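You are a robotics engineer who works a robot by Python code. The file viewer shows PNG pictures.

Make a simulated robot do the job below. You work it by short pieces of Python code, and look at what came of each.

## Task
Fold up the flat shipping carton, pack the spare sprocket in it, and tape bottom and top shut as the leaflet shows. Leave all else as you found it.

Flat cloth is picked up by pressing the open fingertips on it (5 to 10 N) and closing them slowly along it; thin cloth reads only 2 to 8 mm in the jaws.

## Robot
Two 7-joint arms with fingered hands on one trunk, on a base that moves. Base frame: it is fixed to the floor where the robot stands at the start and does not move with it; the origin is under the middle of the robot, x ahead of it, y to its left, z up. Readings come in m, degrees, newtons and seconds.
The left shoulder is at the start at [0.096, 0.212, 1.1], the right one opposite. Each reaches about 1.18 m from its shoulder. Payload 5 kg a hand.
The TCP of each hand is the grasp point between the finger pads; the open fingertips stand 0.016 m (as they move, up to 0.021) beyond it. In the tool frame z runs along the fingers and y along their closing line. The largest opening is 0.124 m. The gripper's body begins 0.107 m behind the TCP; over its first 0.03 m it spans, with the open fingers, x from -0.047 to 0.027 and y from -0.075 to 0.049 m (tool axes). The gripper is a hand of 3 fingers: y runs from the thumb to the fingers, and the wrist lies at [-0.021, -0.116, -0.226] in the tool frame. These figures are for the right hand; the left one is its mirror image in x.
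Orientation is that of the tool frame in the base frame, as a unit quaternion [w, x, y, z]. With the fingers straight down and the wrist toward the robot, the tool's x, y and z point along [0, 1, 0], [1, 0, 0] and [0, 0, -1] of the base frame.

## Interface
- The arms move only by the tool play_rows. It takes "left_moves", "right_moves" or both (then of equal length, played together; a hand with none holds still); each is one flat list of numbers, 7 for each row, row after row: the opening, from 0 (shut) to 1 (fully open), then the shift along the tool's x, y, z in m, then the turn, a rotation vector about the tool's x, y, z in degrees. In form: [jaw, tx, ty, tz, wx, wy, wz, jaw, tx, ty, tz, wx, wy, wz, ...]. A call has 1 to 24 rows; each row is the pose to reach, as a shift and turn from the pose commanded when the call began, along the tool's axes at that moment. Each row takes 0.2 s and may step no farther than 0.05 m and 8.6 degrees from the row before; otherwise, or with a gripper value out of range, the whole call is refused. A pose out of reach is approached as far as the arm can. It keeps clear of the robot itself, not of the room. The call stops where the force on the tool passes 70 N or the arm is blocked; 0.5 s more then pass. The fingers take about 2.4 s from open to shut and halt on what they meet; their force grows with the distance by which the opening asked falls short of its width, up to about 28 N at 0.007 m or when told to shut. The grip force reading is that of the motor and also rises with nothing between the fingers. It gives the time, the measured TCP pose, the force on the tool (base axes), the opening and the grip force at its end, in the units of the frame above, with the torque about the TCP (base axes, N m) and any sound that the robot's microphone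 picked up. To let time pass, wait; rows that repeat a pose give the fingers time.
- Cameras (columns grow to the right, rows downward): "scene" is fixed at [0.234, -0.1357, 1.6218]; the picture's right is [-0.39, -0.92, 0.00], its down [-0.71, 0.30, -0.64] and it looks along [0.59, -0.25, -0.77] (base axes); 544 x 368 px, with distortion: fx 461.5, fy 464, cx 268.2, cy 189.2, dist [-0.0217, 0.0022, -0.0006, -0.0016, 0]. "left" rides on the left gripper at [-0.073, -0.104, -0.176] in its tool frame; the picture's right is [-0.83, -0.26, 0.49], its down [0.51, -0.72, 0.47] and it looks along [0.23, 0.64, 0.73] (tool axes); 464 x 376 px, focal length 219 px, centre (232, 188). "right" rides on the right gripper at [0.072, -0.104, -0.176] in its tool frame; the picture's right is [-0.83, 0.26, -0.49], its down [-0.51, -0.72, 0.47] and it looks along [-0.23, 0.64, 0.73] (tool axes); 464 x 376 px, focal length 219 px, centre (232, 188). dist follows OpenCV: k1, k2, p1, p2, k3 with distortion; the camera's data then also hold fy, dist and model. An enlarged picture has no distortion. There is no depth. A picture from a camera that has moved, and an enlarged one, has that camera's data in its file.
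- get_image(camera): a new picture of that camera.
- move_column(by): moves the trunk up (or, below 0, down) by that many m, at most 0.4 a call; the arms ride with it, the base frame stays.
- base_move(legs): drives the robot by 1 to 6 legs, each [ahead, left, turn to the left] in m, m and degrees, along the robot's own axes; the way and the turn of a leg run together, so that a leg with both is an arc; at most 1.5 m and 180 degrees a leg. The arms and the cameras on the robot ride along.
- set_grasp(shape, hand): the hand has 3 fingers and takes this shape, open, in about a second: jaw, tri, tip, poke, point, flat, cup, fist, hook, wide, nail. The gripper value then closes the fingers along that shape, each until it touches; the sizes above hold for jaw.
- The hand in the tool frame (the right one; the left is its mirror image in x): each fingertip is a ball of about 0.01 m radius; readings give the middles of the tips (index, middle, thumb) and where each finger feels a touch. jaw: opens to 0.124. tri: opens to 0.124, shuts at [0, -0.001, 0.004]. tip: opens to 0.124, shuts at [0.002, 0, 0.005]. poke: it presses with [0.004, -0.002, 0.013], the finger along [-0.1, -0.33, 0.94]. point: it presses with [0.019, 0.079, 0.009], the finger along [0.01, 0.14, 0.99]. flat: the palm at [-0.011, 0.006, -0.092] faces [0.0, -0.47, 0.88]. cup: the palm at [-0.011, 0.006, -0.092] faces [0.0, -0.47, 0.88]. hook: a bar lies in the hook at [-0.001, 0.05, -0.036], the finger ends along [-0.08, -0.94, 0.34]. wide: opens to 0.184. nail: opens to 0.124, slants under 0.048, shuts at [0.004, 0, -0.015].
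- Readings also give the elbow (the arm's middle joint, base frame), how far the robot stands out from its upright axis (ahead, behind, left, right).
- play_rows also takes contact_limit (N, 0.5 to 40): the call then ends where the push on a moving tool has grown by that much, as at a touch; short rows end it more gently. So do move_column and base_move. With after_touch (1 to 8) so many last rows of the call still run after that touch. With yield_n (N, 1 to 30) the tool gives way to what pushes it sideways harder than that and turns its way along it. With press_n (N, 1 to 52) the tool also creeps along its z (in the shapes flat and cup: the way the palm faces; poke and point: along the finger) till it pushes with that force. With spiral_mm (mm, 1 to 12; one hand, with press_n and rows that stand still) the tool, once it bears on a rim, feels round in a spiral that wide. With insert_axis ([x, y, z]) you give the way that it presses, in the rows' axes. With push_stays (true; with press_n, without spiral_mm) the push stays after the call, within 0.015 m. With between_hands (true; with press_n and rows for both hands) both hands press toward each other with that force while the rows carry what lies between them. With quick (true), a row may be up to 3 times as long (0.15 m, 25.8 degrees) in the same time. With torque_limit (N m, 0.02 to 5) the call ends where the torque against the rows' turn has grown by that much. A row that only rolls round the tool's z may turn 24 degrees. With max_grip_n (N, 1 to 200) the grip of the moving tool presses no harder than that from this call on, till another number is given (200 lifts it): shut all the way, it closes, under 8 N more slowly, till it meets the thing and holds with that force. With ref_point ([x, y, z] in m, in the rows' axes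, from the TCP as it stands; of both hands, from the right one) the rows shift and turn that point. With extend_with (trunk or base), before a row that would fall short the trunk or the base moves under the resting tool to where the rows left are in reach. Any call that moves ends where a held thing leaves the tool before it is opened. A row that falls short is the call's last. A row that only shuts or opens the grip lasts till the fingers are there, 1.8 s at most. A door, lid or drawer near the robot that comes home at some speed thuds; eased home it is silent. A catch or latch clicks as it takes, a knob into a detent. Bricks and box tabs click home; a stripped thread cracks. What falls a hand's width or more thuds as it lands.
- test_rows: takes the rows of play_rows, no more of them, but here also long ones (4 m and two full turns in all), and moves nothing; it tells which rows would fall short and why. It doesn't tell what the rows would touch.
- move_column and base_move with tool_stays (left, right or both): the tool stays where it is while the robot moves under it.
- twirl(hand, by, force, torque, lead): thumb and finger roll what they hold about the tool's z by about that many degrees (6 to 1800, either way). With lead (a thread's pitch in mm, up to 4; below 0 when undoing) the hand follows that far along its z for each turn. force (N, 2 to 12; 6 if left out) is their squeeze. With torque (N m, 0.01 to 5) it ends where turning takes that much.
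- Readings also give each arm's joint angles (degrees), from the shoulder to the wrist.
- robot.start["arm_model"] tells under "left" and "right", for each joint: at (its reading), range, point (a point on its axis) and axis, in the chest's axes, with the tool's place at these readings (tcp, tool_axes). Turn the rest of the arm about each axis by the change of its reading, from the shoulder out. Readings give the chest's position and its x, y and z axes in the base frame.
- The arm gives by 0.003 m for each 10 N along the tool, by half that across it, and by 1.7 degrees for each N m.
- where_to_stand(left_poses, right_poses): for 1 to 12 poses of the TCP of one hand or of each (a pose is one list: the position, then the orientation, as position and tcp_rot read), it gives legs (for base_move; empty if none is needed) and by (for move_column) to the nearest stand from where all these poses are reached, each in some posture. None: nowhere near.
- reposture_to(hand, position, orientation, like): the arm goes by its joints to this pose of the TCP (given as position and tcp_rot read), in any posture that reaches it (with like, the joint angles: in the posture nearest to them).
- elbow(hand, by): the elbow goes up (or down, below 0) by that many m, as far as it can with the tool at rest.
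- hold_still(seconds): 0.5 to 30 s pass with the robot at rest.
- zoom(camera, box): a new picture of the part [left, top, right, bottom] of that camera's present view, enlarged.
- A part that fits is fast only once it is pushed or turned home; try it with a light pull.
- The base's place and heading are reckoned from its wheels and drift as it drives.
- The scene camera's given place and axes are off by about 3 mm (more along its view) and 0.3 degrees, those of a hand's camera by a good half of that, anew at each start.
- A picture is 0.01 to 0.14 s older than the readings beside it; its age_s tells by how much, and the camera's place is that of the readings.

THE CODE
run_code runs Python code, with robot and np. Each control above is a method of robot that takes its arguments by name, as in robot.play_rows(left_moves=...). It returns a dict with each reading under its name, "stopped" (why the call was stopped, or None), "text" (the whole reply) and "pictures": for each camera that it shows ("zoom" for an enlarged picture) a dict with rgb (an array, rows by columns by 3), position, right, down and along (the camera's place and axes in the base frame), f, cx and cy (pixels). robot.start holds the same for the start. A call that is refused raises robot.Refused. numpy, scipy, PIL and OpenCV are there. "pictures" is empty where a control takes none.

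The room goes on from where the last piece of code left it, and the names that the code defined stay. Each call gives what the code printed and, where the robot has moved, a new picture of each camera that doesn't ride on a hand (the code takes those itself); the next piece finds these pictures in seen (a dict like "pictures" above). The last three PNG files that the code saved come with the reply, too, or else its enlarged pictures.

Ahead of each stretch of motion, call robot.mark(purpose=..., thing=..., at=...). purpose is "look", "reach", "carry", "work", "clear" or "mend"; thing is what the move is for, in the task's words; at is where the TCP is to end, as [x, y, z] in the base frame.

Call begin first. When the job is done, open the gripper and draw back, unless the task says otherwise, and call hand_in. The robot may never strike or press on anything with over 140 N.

Request:
begin()

```text
The code runs in /workdir/runs/start0.
time: 0.0
left_position: [0.5976, -0.0769, 0.9211]
left_tcp_rot: [-0.001, 0.707, 0.707, 0.0]
left_wrist_force: [-0.4, 0.4, 0.3]
left_moment: [-0.01, -0.02, -0.01]
left_width: 0.1239
left_gripper_force: 0.0
left_shape: jaw
left_fingertips: [[-0.0091, 0.0711, 0.0044], [0.016, 0.0715, 0.0045], [0.0, -0.0718, 0.002]]
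left_joint angles: [109.2, 21.0, -68.0, 127.8, 47.1, -115.2, 86.7]
left_elbow: [0.5356, 0.3494, 0.9844]
right_position: [0.396, -0.5063, 0.8978]
right_tcp_rot: [0.0, 0.707, 0.707, 0.001]
right_wrist_force: [0.2, -0.1, -0.4]
right_moment: [0.03, -0.02, -0.01]
right_width: 0.1237
right_gripper_force: 0.0
right_shape: jaw
right_fingertips: [[0.0096, 0.0711, 0.0037], [-0.0161, 0.0718, 0.005], [0.0007, -0.072, 0.0023]]
right_joint angles: [53.3, 145.6, -57.0, 142.4, 33.3, -1.5, 83.4]
right_elbow: [-0.0029, -0.5062, 1.4657]
trunk travel left (down, up): [-0.289, 0.274]
robot x, y, heading: [0.0003, -0.0012, -0.0]
stands out: [0.692, 0.295, 0.437, 0.614]
chest position: [0.08, -0.0016, 1.1127]
chest axes: [[0.8144, 0.0, -0.5803], [0.0, 1.0, 0.0], [0.5803, 0.0, 0.8144]]
at 0 s; pictures: scene
```

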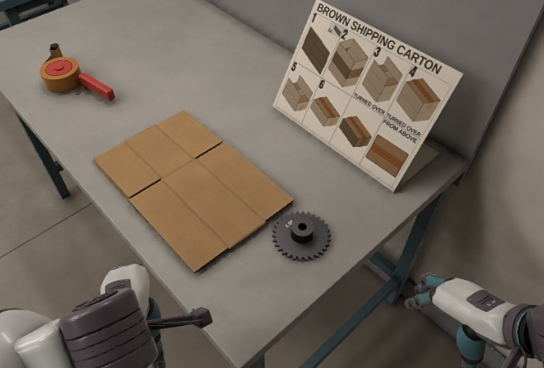

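```python
from PIL import Image
import json
print(robot.start.keys())
def save(p,name):
    Image.fromarray(np.asarray(p['rgb']).astype('uint8')).save(name)
r=robot.zoom(camera='scene',box=[270,0,470,200])
print(r['text'])
p=r['pictures']['zoom'];print(p['rgb'].shape,{k:v for k,v in p.items() if k!='rgb'})
save(p,'leaf.png')
r=robot.zoom(camera='scene',box=[80,95,340,285]); save(r['pictures']['zoom'],'carton.png')
r=robot.zoom(camera='scene',box=[25,30,135,115]); save(r['pictures']['zoom'],'gun.png')
print({k:v for k,v in robot.start['pictures']['scene'].items() if k!='rgb'})
print(robot.start['arm_model'])
```

```text
dict_keys(['stopped', 'text', 'time', 'left_position', 'left_tcp_rot', 'left_wrist_force', 'left_moment', 'left_width', 'left_gripper_force', 'left_shape', 'left_fingertips', 'left_joint angles', 'left_elbow', 'right_position', 'right_tcp_rot', 'right_wrist_force', 'right_moment', 'right_width', 'right_gripper_force', 'right_shape', 'right_fingertips', 'right_joint angles', 'right_elbow', 'trunk travel left (down, up)', 'robot x, y, heading', 'stands out', 'chest position', 'chest axes', 'pictures', 'arm_model'])
1.85 times; it has an f, cx and cy of its own
(371, 544, 3) {'position': array([ 0.234 , -0.1357,  1.6218]), 'right': array([-0.3901, -0.9208,  0.    ]), 'down': array([-0.7063,  0.2992, -0.6416]), 'along': array([ 0.5908, -0.2503, -0.767 ]), 'f': 854.3, 'cx': 81.6, 'cy': 351.1, 'age_s': 0.124}
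{'position': array([ 0.234 , -0.1357,  1.6218]), 'right': array([-0.3901, -0.9208,  0.    ]), 'down': array([-0.7063,  0.2992, -0.6416]), 'along': array([ 0.5908, -0.2503, -0.767 ]), 'f': 461.5, 'cx': 268.2, 'cy': 189.2, 'fy': 464.0, 'dist': array([-0.0217,  0.0022, -0.0006, -0.0016,  0.    ]), 'model': 'radial', 'age_s': 0.124}
{'left': {'at': [109.23, 21.02, -67.98, 127.79, 47.05, -115.17, 86.7], 'range': [[-66.0, 170.0], [-23.0, 147.0], [-147.0, 147.0], [2.0, 144.0], [-164.0, 164.0], [-115.0, 115.0], [-172.0, 172.0]], 'point': [[0.02, 0.1279, 0.0], [0.02, 0.2117, 0.0], [0.1465, 0.2632, 0.0441], [0.4485, 0.3522, 0.1637], [0.4227, 0.2157, 0.2078], [0.3057, -0.0557, 0.2612], [0.3581, -0.0557, 0.2446]], 'axis': [[0.0, -1.0, 0.0], [-0.3293, 0.0, 0.9442], [-0.8814, -0.3587, -0.3074], [0.4323, -0.35, -0.8311], [0.3895, 0.9037, -0.1779], [-0.3008, -0.0578, -0.9519], [-0.9535, -0.0003, 0.3013]], 'slides': [False, False, False, False, False, False, False], 'tcp': [0.5308, -0.077, 0.1447], 'tool_axes': [[-0.0003, 1.0, -0.0001], [0.8145, 0.0003, 0.5802], [0.5802, 0.0001, -0.8145]]}, 'right': {'at': [53.32, 145.58, -57.02, 142.39, 33.33, -1.48, 83.41], 'range': [[-66.0, 170.0], [-23.0, 147.0], [-147.0, 147.0], [2.0, 144.0], [-164.0, 164.0], [-115.0, 115.0], [-172.0, 172.0]], 'point': [[0.02, -0.128, 0.0], [0.02, -0.2117, 0.0], [-0.075, -0.2929, 0.0707], [-0.2712, -0.507, 0.2412], [-0.1307, -0.5355, 0.2144], [0.156, -0.5278, 0.1253], [0.2084, -0.5278, 0.1089]], 'axis': [[0.0, -1.0, 0.0], [-0.5973, 0.0, -0.802], [-0.6616, -0.5653, 0.4927], [0.2542, 0.4491, 0.8566], [0.9546, 0.0255, -0.2967], [0.2977, -0.1155, 0.9477], [0.954, -0.0001, -0.2997]], 'slides': [False, False, False, False, False, False, False], 'tcp': [0.3813, -0.5065, 0.0092], 'tool_axes': [[0.0003, 1.0, 0.0007], [0.8135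, -0.0007, 0.5816], [0.5816, 0.0003, -0.8135]]}}
at 0 s; pictures: leaf.png, carton.png, gun.png
```

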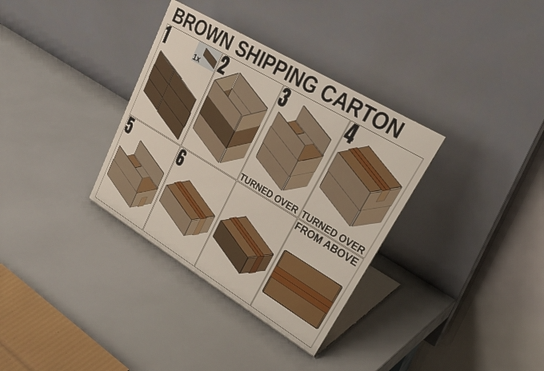

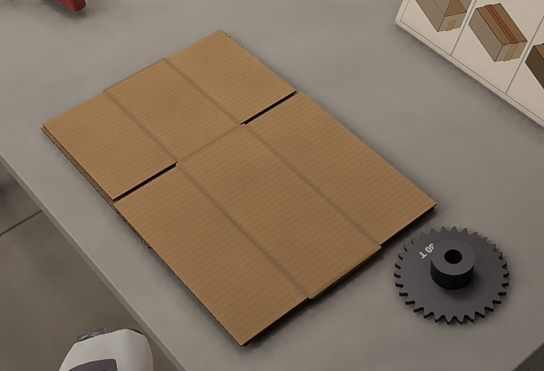

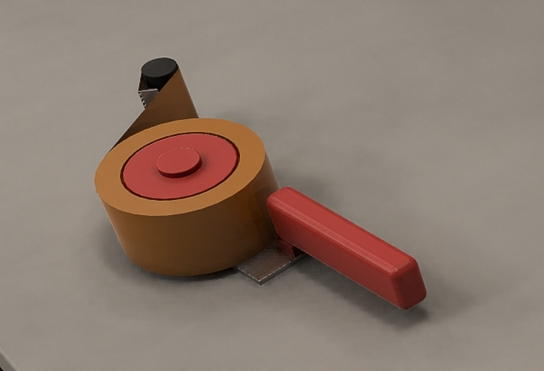

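```python
import cv2
def Z(box,name,cam='scene',up=2):
    r=robot.zoom(camera=cam,box=box); p=r['pictures']['zoom']
    im=Image.fromarray(np.asarray(p['rgb']).astype('uint8'))
    if up!=1: im=im.resize((im.width*up,im.height*up),Image.LANCZOS)
    im.save(name); return p
Z([290,15,380,100],'a.png');Z([350,50,450,130],'b.png');Z([270,55,370,150],'c.png')
```

```text
at 0 s; pictures: a.png, b.png, c.png
```

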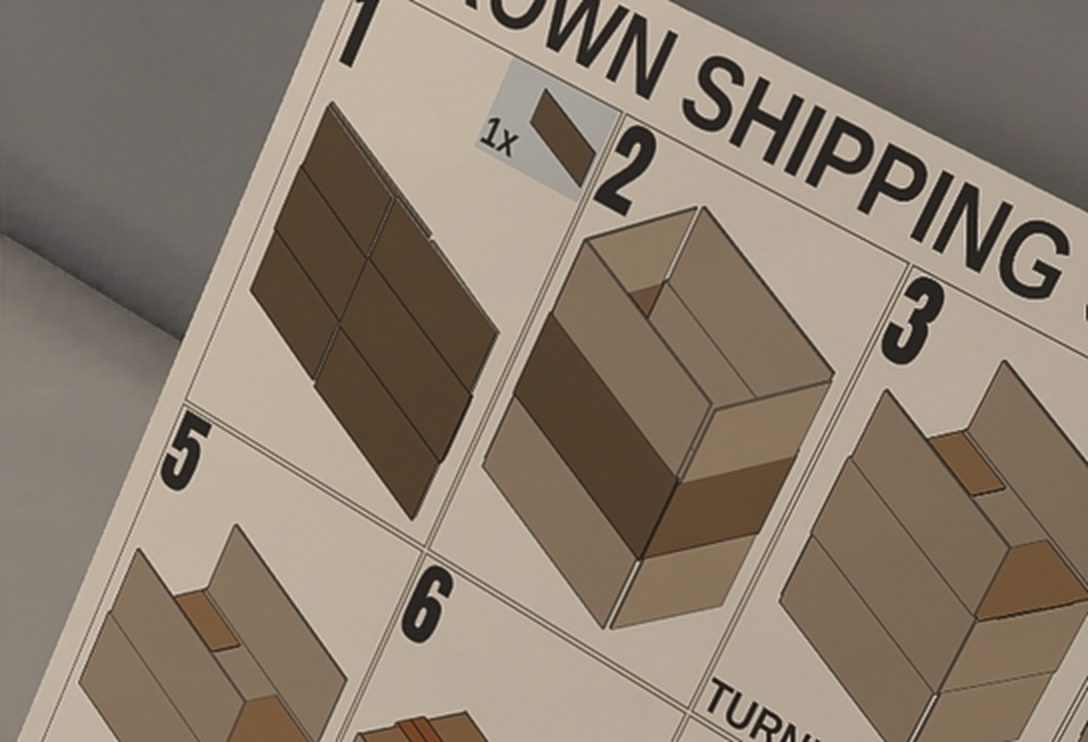

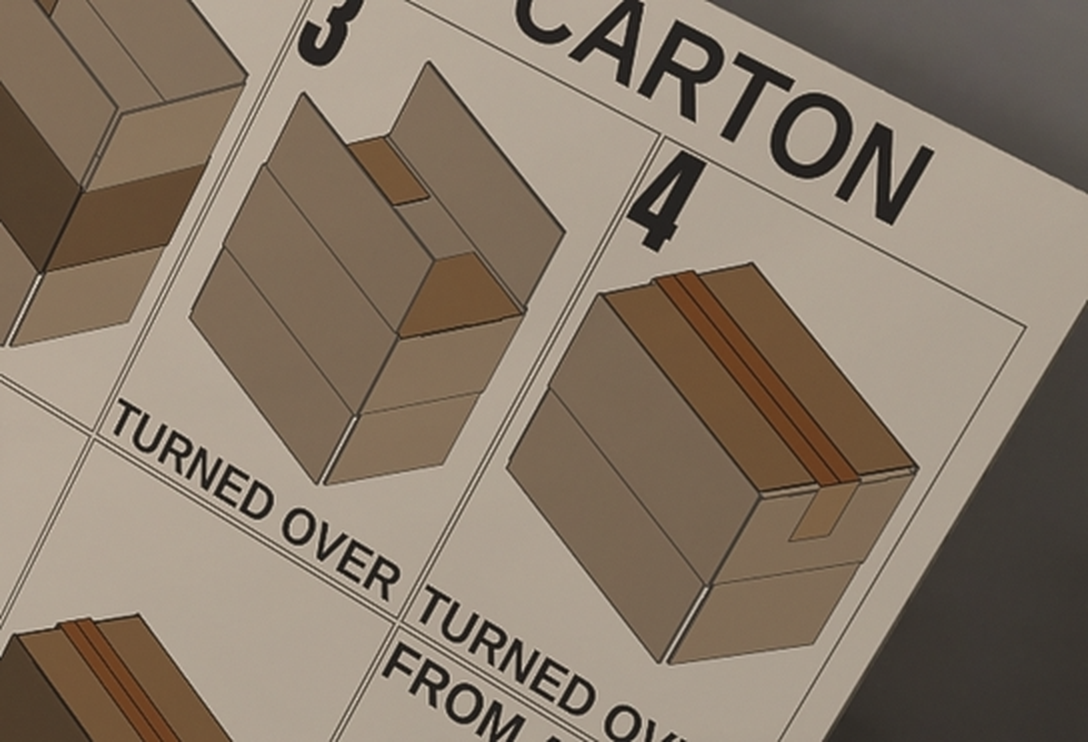

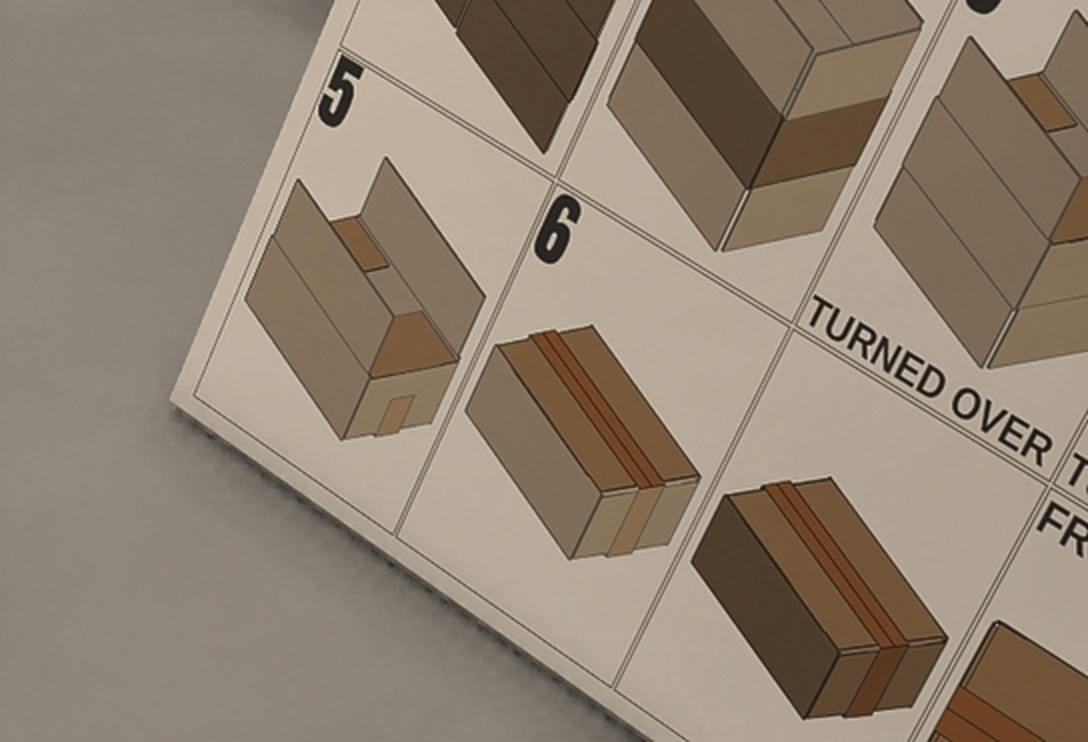

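```python
Z([330,105,430,185],'a.png');
Z([30,35,95,100],'b.png')
a=robot.get_image(camera='left')['pictures']['left'];b=robot.get_image(camera='right')['pictures']['right']
Image.fromarray(np.hstack([a['rgb'],b['rgb']]).astype('uint8')).resize((1856,752),Image.LANCZOS).save('c.png')
```

```text
at 0 s; pictures: a.png, b.png, c.png
```

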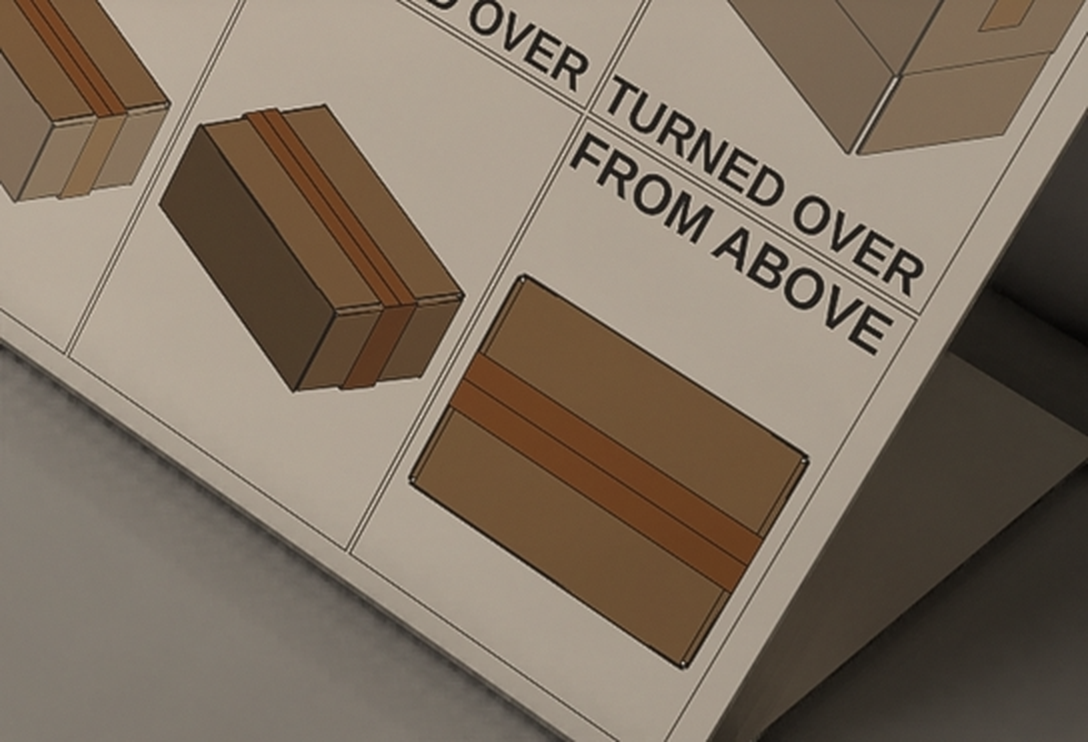

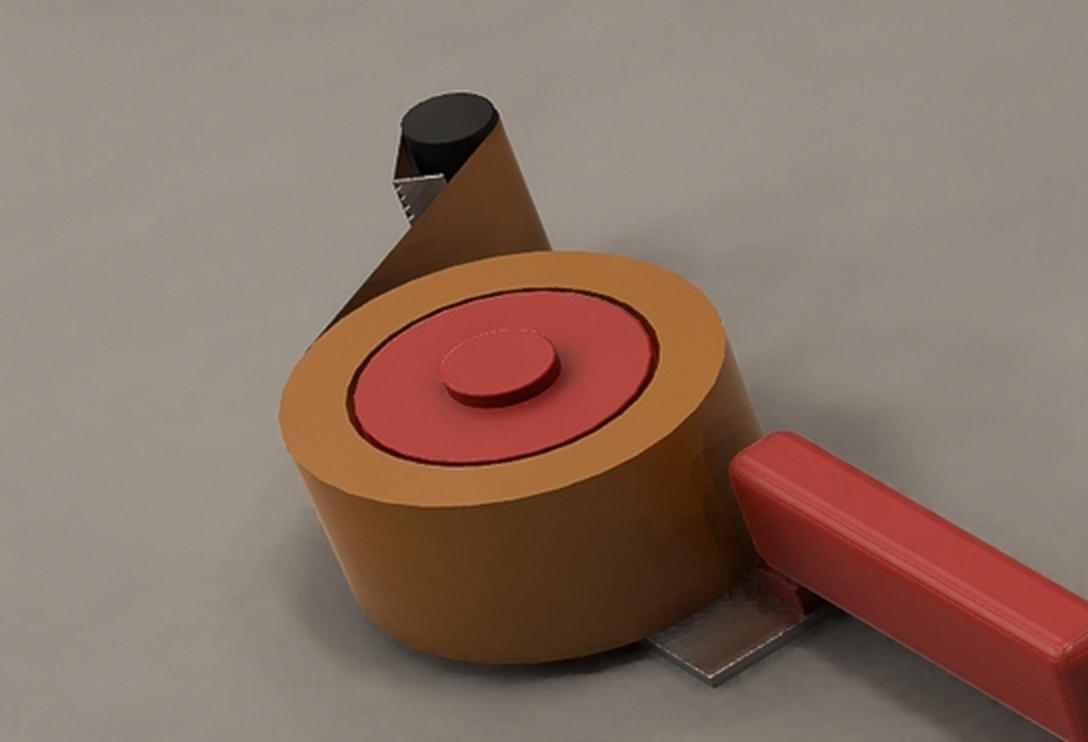

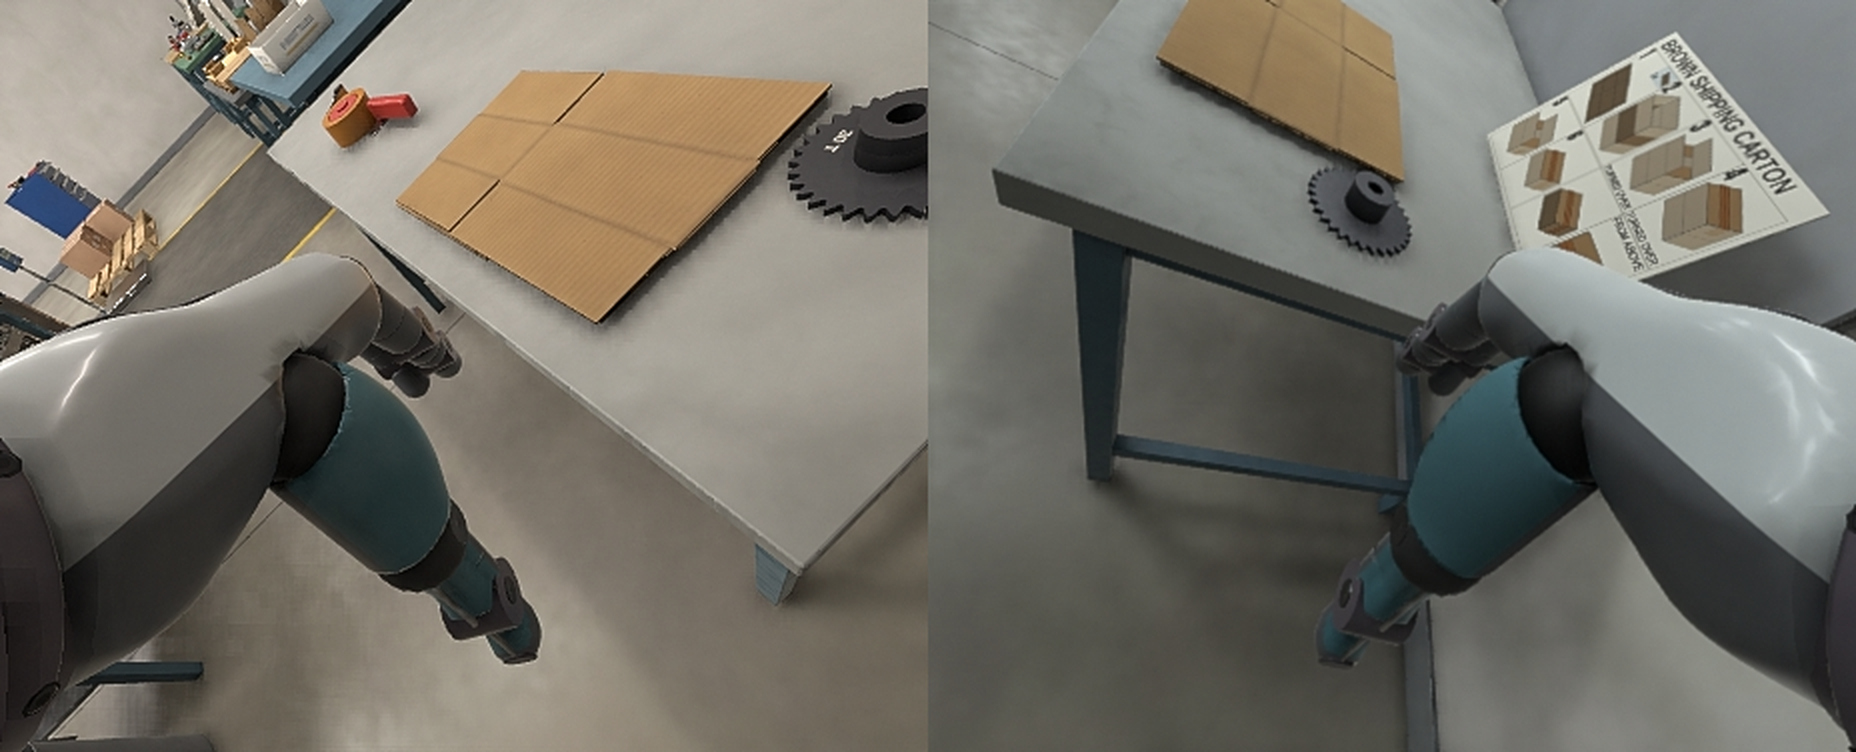

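```python
from scipy.spatial.transform import Rotation as Rot
from PIL import ImageDraw
np.set_printoptions(precision=4,suppress=True,linewidth=150)
P={}
def Z(box,name,cam='scene',up=2):
    r=robot.zoom(camera=cam,box=box); p=dict(r['pictures']['zoom'])
    im=Image.fromarray(np.asarray(p['rgb']).astype('uint8'))
    if up!=1: im=im.resize((im.width*up,im.height*up),Image.LANCZOS)
    im.save(name+'.png'); p['up']=up; p['im']=im; P[name]=p; return p
def G(cam,name,up=2):
    p=dict(robot.get_image(camera=cam)['pictures'][cam])
    im=Image.fromarray(np.asarray(p['rgb']).astype('uint8'))
    if up!=1: im=im.resize((im.width*up,im.height*up),Image.LANCZOS)
    im.save(name+'.png'); p['up']=up; p['im']=im; P[name]=p; return p
def ray(p,u,v):
    if isinstance(p,str): p=P[p]
    up=p.get('up',1); u=(u+.5)/up-.5; v=(v+.5)/up-.5
    fx=p['f'];fy=p.get('fy',fx)
    if p.get('dist') is not None:
        K=np.array([[fx,0,p['cx']],[0,fy,p['cy']],[0,0,1.]])
        x,y=cv2.undistortPoints(np.array([[[u,v]]],float),K,np.array(p['dist'],float))[0,0]
    else: x,y=(u-p['cx'])/fx,(v-p['cy'])/fy
    d=np.array(p['right'])*x+np.array(p['down'])*y+np.array(p['along'])
    return np.array(p['position'],float),d/np.linalg.norm(d)
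def proj(p,X):
    if isinstance(p,str): p=P[p]
    X=np.atleast_2d(X)-np.array(p['position'])
    x=X@np.array(p['right'])/(X@np.array(p['along']));y=X@np.array(p['down'])/(X@np.array(p['along']))
    if p.get('dist') is not None:
        k1,k2,p1,p2,k3=p['dist'];r2=x*x+y*y;k=1+k1*r2+k2*r2**2+k3*r2**3
        x,y=x*k+2*p1*x*y+p2*(r2+2*x*x),y*k+p1*(r2+2*y*y)+2*p2*x*y
    up=p.get('up',1)
    return np.squeeze(np.stack([(x*p['f']+p['cx']+.5)*up-.5,(y*p.get('fy',p['f'])+p['cy']+.5)*up-.5],1))
def onz(p,u,v,z):
    o,d=ray(p,u,v); return o+d*(z-o[2])/d[2]
def onplane(p,u,v,p0,n):
    o,d=ray(p,u,v); return o+d*((np.array(p0)-o)@np.array(n))/(d@np.array(n))
def tri(*obs):
    A=np.zeros((3,3));b=np.zeros(3);R=[]
    for p,u,v in obs:
        o,d=ray(p,u,v);M=np.eye(3)-np.outer(d,d);A+=M;b+=M@o;R.append((M,o))
    X=np.linalg.solve(A,b);return X,np.array([np.linalg.norm(M@(X-o)) for M,o in R])
Z([80,95,340,285],'s1');Z([190,20,420,190],'l1','left');Z([100,0,260,130],'r1','right')
```

```text
at 0 s; pictures: s1.png, l1.png, r1.png
```

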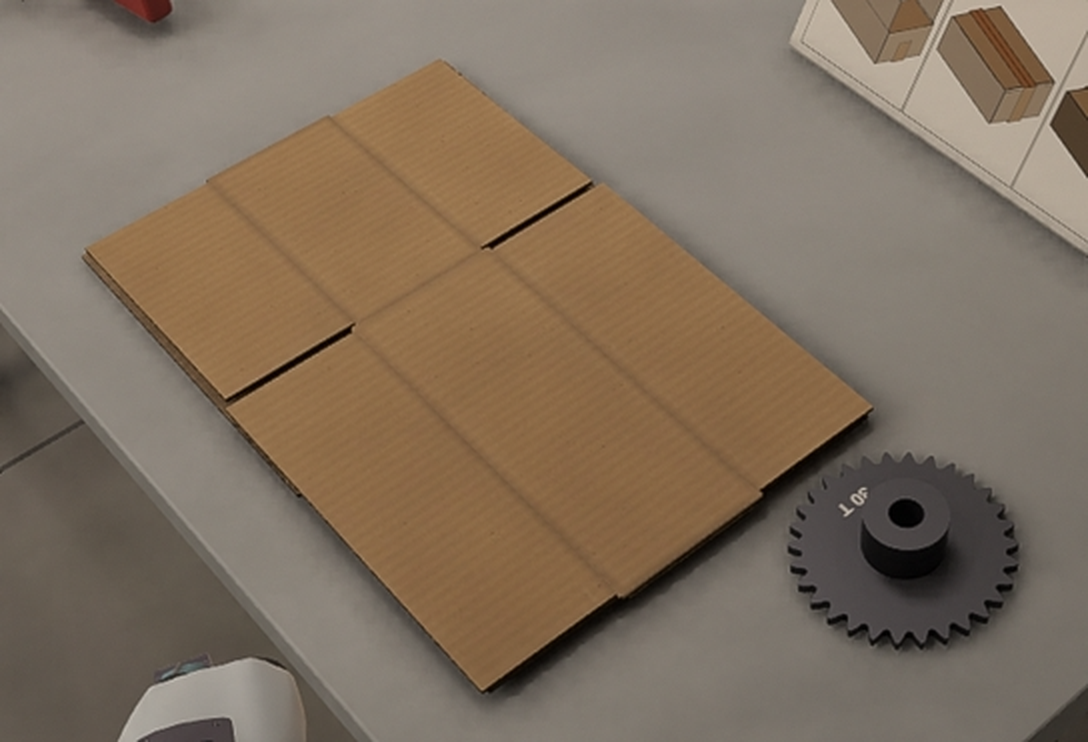

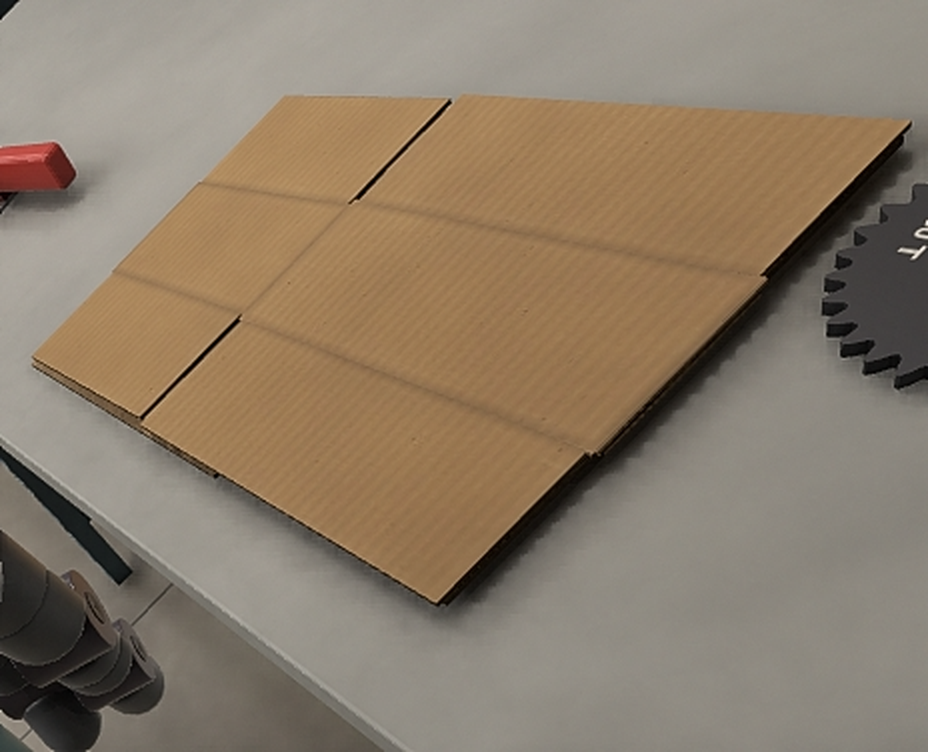

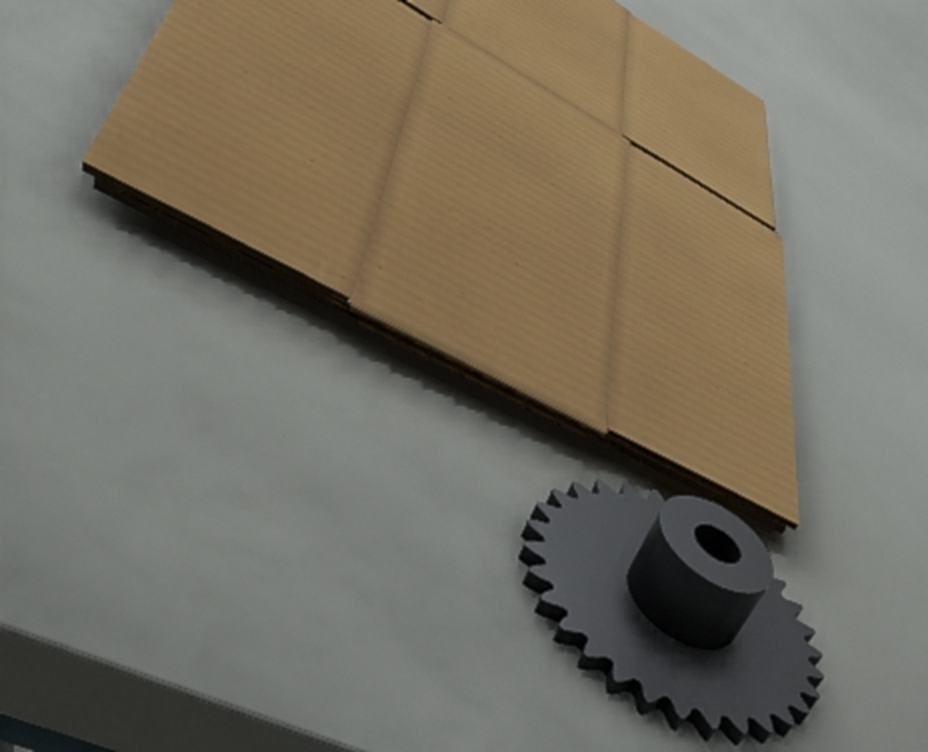

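```python
pts={
'near-right':[('s1',482,689),('l1',440,602),('r1',83,162)],
'far-right':[('s1',872,408),('l1',911,121),('r1',798,524)],
'near-left':[('s1',85,249),('l1',33,358)],
'far-left':[('s1',441,59),('l1',286,96),('r1',764,100)],
'slit near':[('s1',354,328),('l1',240,318),('r1',441,22)],
'slit far':[('s1',484,248),('l1',352,202),('r1',624,137)],
'R crease near':[('s1',623,597),('l1',596,455),('r1',350,303)],
'R crease far':[('s1',762,494),('l1',767,278),('r1',607,433)],
'L crease near':[('s1',207,181),('l1',113,270)],
'L crease far':[('s1',329,116),('l1',200,182)],
'slit near end L':[('s1',226,399),('l1',140,416)],
'slit near end R':[('s1',226,408),('l1',141,425)],
'slit far end L':[('s1',592,182),('l1',450,99),('r1',775,228)],
'slit far end R':[('s1',600,183),('l1',461,95),('r1',781,237)],
'hub':[('s1',905,513),('r1',717,543)],
}
for k,v in pts.items(): print(k,*tri(*v))
G('scene','s0',3);G('left','l0',3);G('right','r0',3)
```

```text
near-right [ 0.7317 -0.1824  0.7933] [0.001  0.0009 0.002 ]
far-right [ 0.8238 -0.4485  0.7922] [0.0014 0.0019 0.0029]
near-left [ 1.1434 -0.0436  0.7833] [0.001 0.001]
far-left [ 1.2281 -0.3047  0.7882] [0.0012 0.0022 0.0033]
slit near [ 1.0043 -0.1851  0.7928] [0.0026 0.0022 0.0047]
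slit far [ 1.0357 -0.2773  0.7934] [0.0012 0.0013 0.0025]
R crease near [ 0.7571 -0.2684  0.7926] [0.0013 0.0022 0.0028]
R crease far [ 0.7919 -0.365   0.7916] [0.0014 0.0019 0.0029]
L crease near [ 1.1699 -0.1284  0.7875] [0.0011 0.0011]
L crease far [ 1.2028 -0.2175  0.7855] [0.0005 0.0005]
slit near end L [ 0.9751 -0.1008  0.7943] [0.0007 0.0007]
slit near end R [ 0.9706 -0.0989  0.7917] [0.0003 0.0003]
slit far end L [ 1.066  -0.3601  0.7933] [0.0015 0.0017 0.0031]
slit far end R [ 1.0633 -0.3653  0.7927] [0.0017 0.0014 0.003 ]
hub [ 0.7316 -0.4255  0.8176] [0.0014 0.0014]
at 0 s; pictures: s0.png, l0.png, r0.png
```

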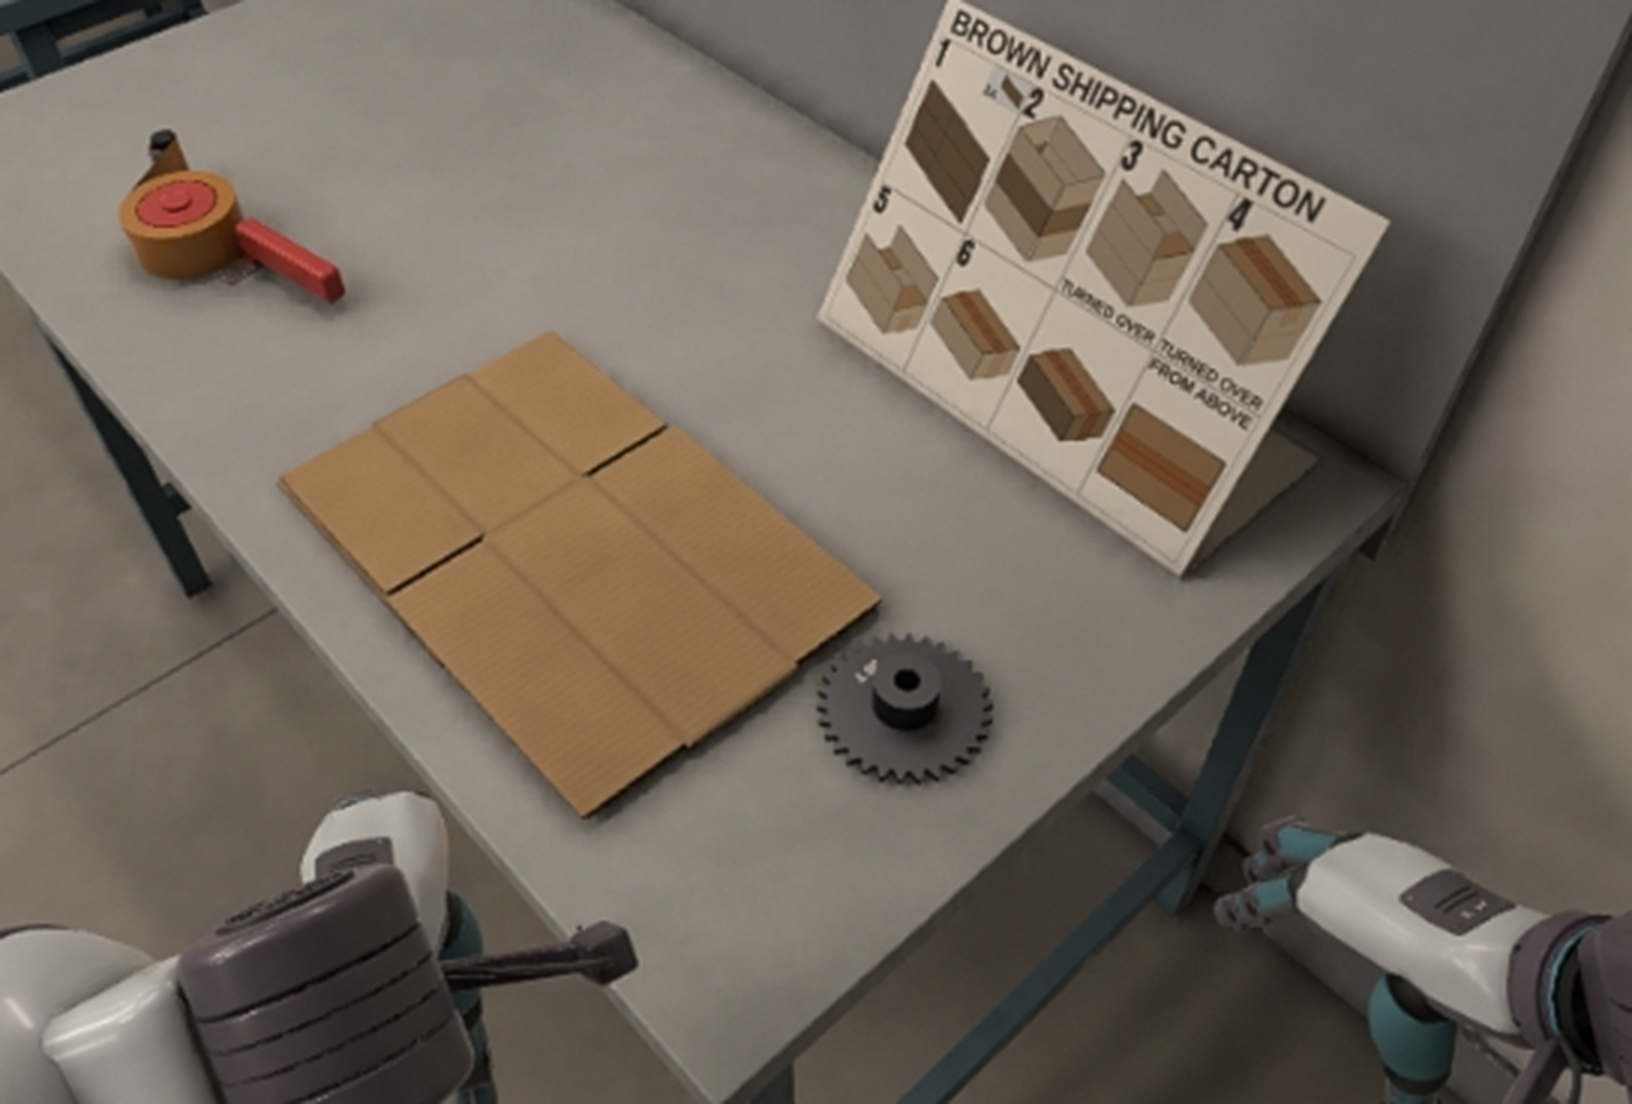

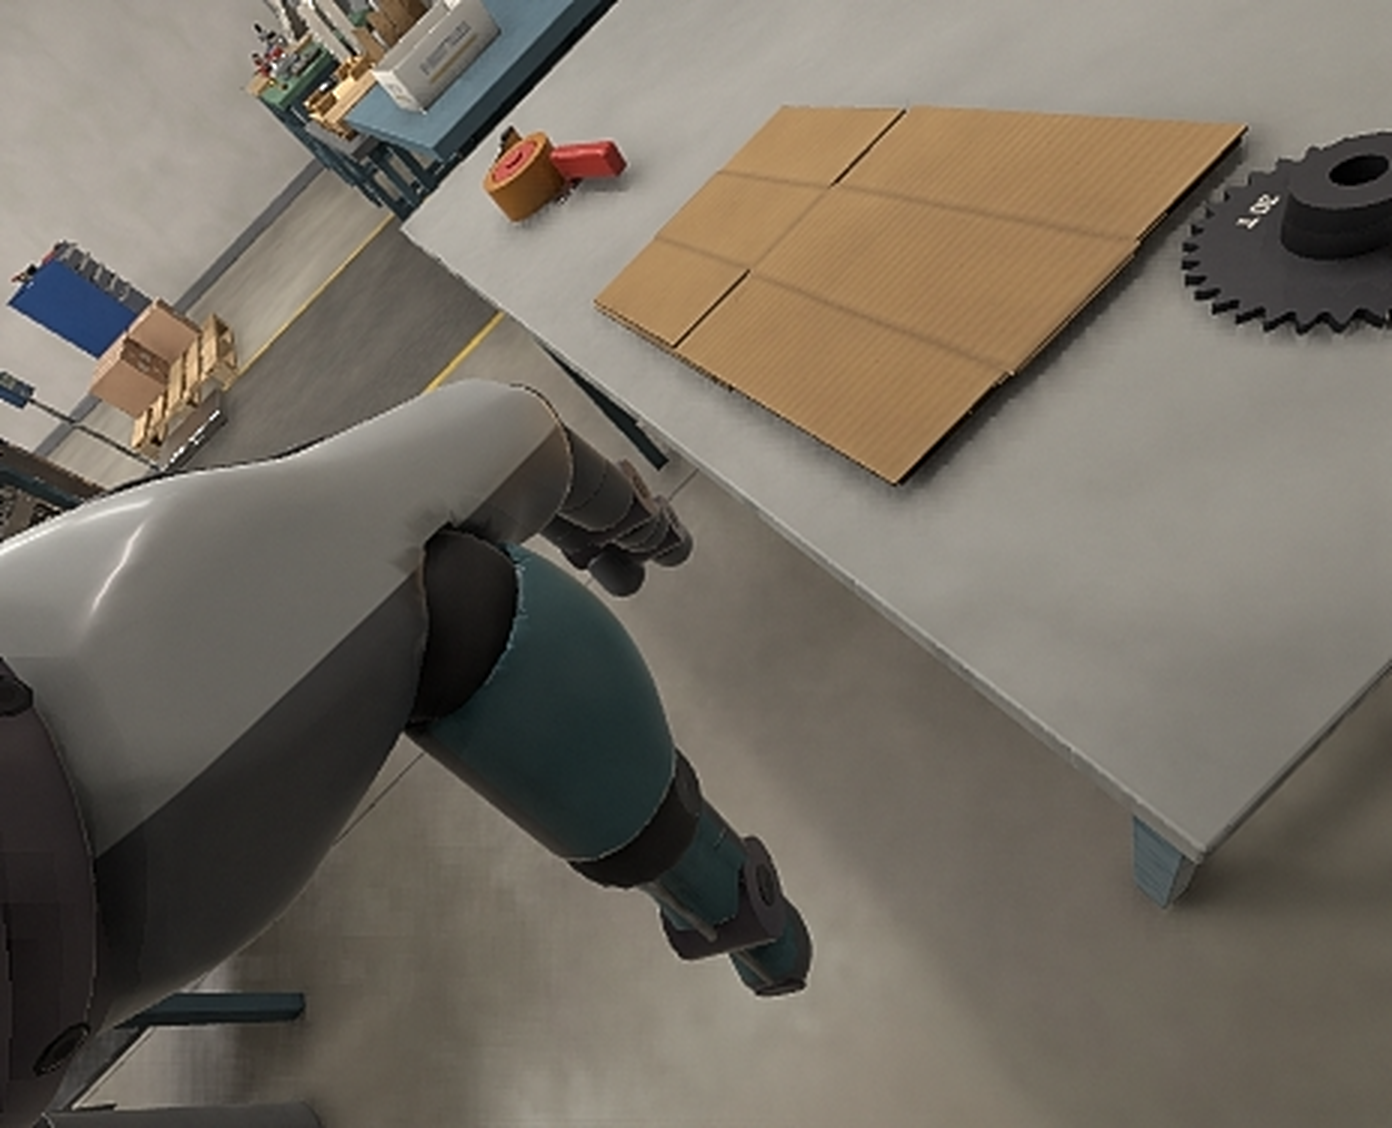

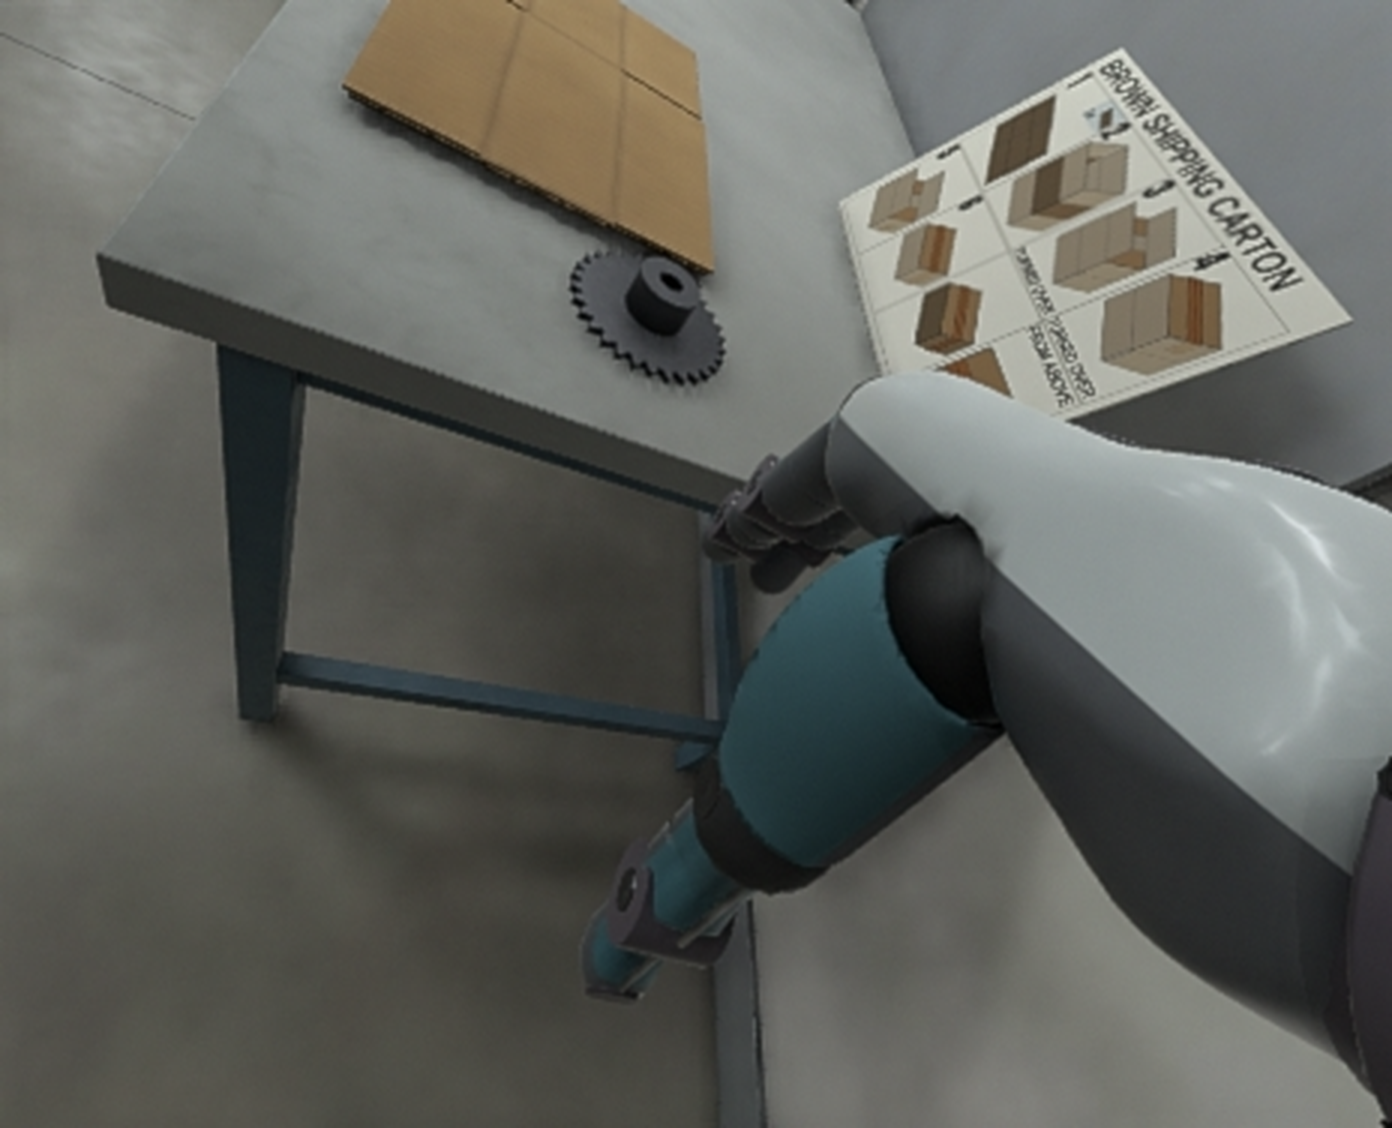

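```python
print('table corner',*tri(('s0',716,1100),('l0',1200,857),('r0',99,256)))
zt=0.778
for n,(u,v) in {'corner':(716,1100),'front edge':(0,275),'front mid':(300,650),'back right':(1405,485),'back':(612,0),'left end a':(0,92),'left end b':(285,0),'leaf BL':(819,319),'leaf BR':(1183,576)}.items(): print(n,onz('s0',u,v,zt))
print('left corner',onz('l0',402,230,zt))
print('leaf BL',*tri(('s0',819,319),('r0',838,203)))
print('leaf TL',*tri(('s0',949,-3),('r0',1121,48)))
print('leaf TR',*tri(('s0',1390,222),('r0',1353,319)))
Z([25,30,135,115],'sg');Z([150,30,220,85],'lg','left')
```

```text
table corner [ 0.5217 -0.1971  0.7756] [0.0022 0.0037 0.0016]
corner [ 0.5218 -0.1991  0.778 ]
front edge [1.5292 0.1648 0.778 ]
front mid [ 0.9597 -0.0267  0.778 ]
back right [ 0.7709 -0.9113  0.778 ]
back [ 1.7983 -0.544   0.778 ]
left end a [1.8764 0.1512 0.778 ]
left end b [ 1.9555 -0.1786  0.778 ]
leaf BL [ 1.1578 -0.5407  0.778 ]
leaf BR [ 0.7601 -0.6838  0.778 ]
left corner [1.8254 0.2591 0.778 ]
leaf BL [ 1.1467 -0.5363  0.7884] [0.0004 0.0004]
leaf TL [ 1.1992 -0.676   1.0455] [0.0015 0.0015]
leaf TR [ 0.8053 -0.8161  1.0462] [0. 0.]
at 0 s; pictures: sg.png, lg.png
```

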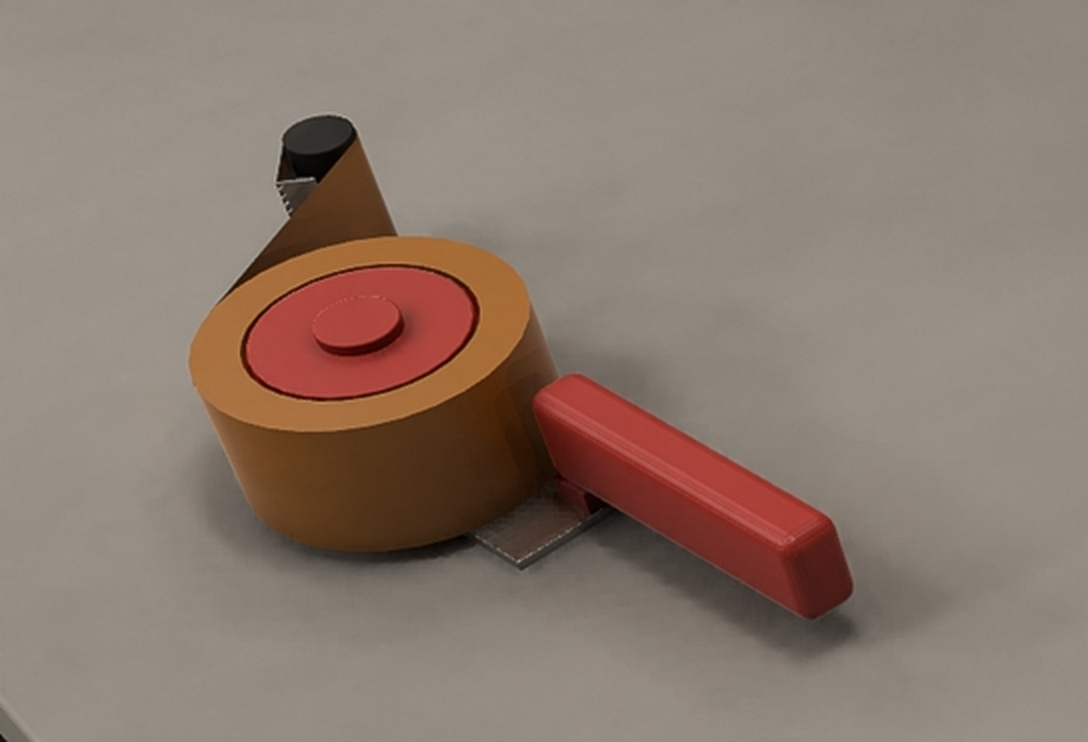

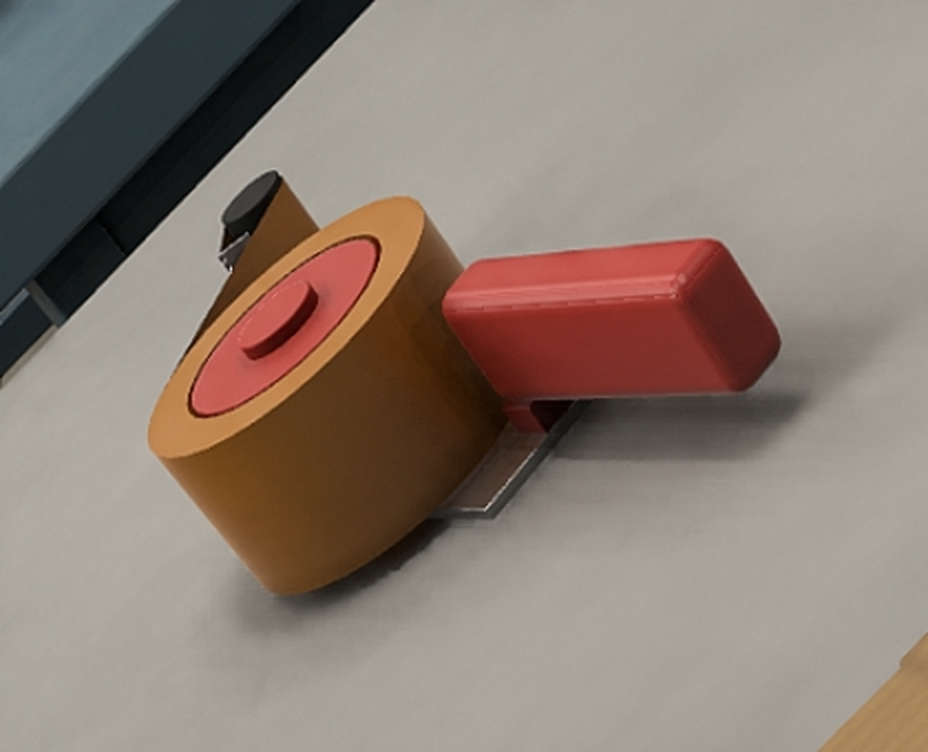

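```python
ang=np.radians(-70.4)
RT=np.array([[np.cos(ang),-np.sin(ang),0],[np.sin(ang),np.cos(ang),0],[0,0,1]]); OT=np.array([0.5218,-0.199,0])
toT=lambda p:(np.asarray(p,float)-OT)@RT
toB=lambda p:np.asarray(p,float)@RT.T+OT
for k,v in pts.items(): print(k,toT(tri(*v)[0]))
g={'roller top':[('sg',319,135),('lg',251,201)],
'hub top':[('sg',357,320),('lg',274,315)],
'plate corner':[('sg',520,565),('lg',488,513)],
'blade tip':[('sg',278,181),('lg',219,254)],
'blade root':[('sg',315,178),('lg',248,233)],
'handle end centre':[('sg',822,566),('lg',733,318)],
'handle end top near':[('sg',787,545),('lg',682,293)],
'handle end top far':[('sg',826,513),('lg',716,241)],
'handle root top near':[('sg',535,400),('lg',446,300)],
'handle root top far':[('sg',574,375),('lg',478,260)],
'handle end bot near':[('sg',810,618),('lg',741,392)],
}
for k,v in g.items():
    X,e=tri(*v);print(k,toT(X),e)
print('robot',toT([0,0,0]),'cam',toT([0.234,-0.1357,1.62]))
for n,X in {'leaf BL':[1.1467,-0.5363,0.7884],'TL':[1.1992,-0.676,1.0455],'TR':[0.8053,-0.8161,1.0462],'BR':[0.7601,-0.6838,0.778]}.items(): print(n,toT(X))
Z([40,38,70,62],'sg2');Z([160,36,184,56],'lg2','left')
Z([60,0,180,90],'r2','right')
```

```text
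near-right [0.0548 0.2033 0.7933]
far-right [0.3364 0.2008 0.7922]
near-left [0.0621 0.6377 0.7833]
far-left [0.3365 0.6299 0.7882]
slit near [0.1488 0.4592 0.7928]
slit far [0.2461 0.4578 0.7934]
R crease near [0.1443 0.1984 0.7926]
R crease far [0.2469 0.1988 0.7916]
L crease near [0.1509 0.6343 0.7875]
L crease far [0.2458 0.6354 0.7855]
slit near end L [0.0596 0.46   0.7943]
slit near end R [0.0562 0.4564 0.7917]
slit far end L [0.3343 0.4586 0.7933]
slit far end R [0.3383 0.4543 0.7927]
hub [0.2838 0.1216 0.8176]
roller top [0.1972 1.0908 0.8325] [0.0015 0.0015]
hub top [0.1561 0.9769 0.8354] [0.0014 0.0014]
plate corner [0.1546 0.8988 0.7811] [0.0012 0.0012]
blade tip [0.1744 1.0737 0.8328] [0.0018 0.0018]
blade root [0.1845 1.067  0.8327] [0.0018 0.0018]
handle end centre [0.2163 0.8004 0.8049] [0.0007 0.0007]
handle end top near [0.2076 0.7994 0.8186] [0.0011 0.0011]
handle end top far [0.2242 0.8035 0.82  ] [0.001 0.001]
handle root top near [0.1845 0.9158 0.823 ] [0.0023 0.0023]
handle root top far [0.2001 0.9191 0.8232] [0.002 0.002]
handle end bot near [0.2059 0.7964 0.792 ] [0.0008 0.0008]
robot [-0.3625 -0.4248  0.    ] cam [-0.1562 -0.2499  1.62  ]
leaf BL [0.5274 0.4755 0.7884]
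TL [0.6766 0.4781 1.0455]
TR [0.6764 0.0601 1.0462]
BR [0.5366 0.0619 0.778 ]
at 0 s; pictures: sg2.png, lg2.png, r2.png
```

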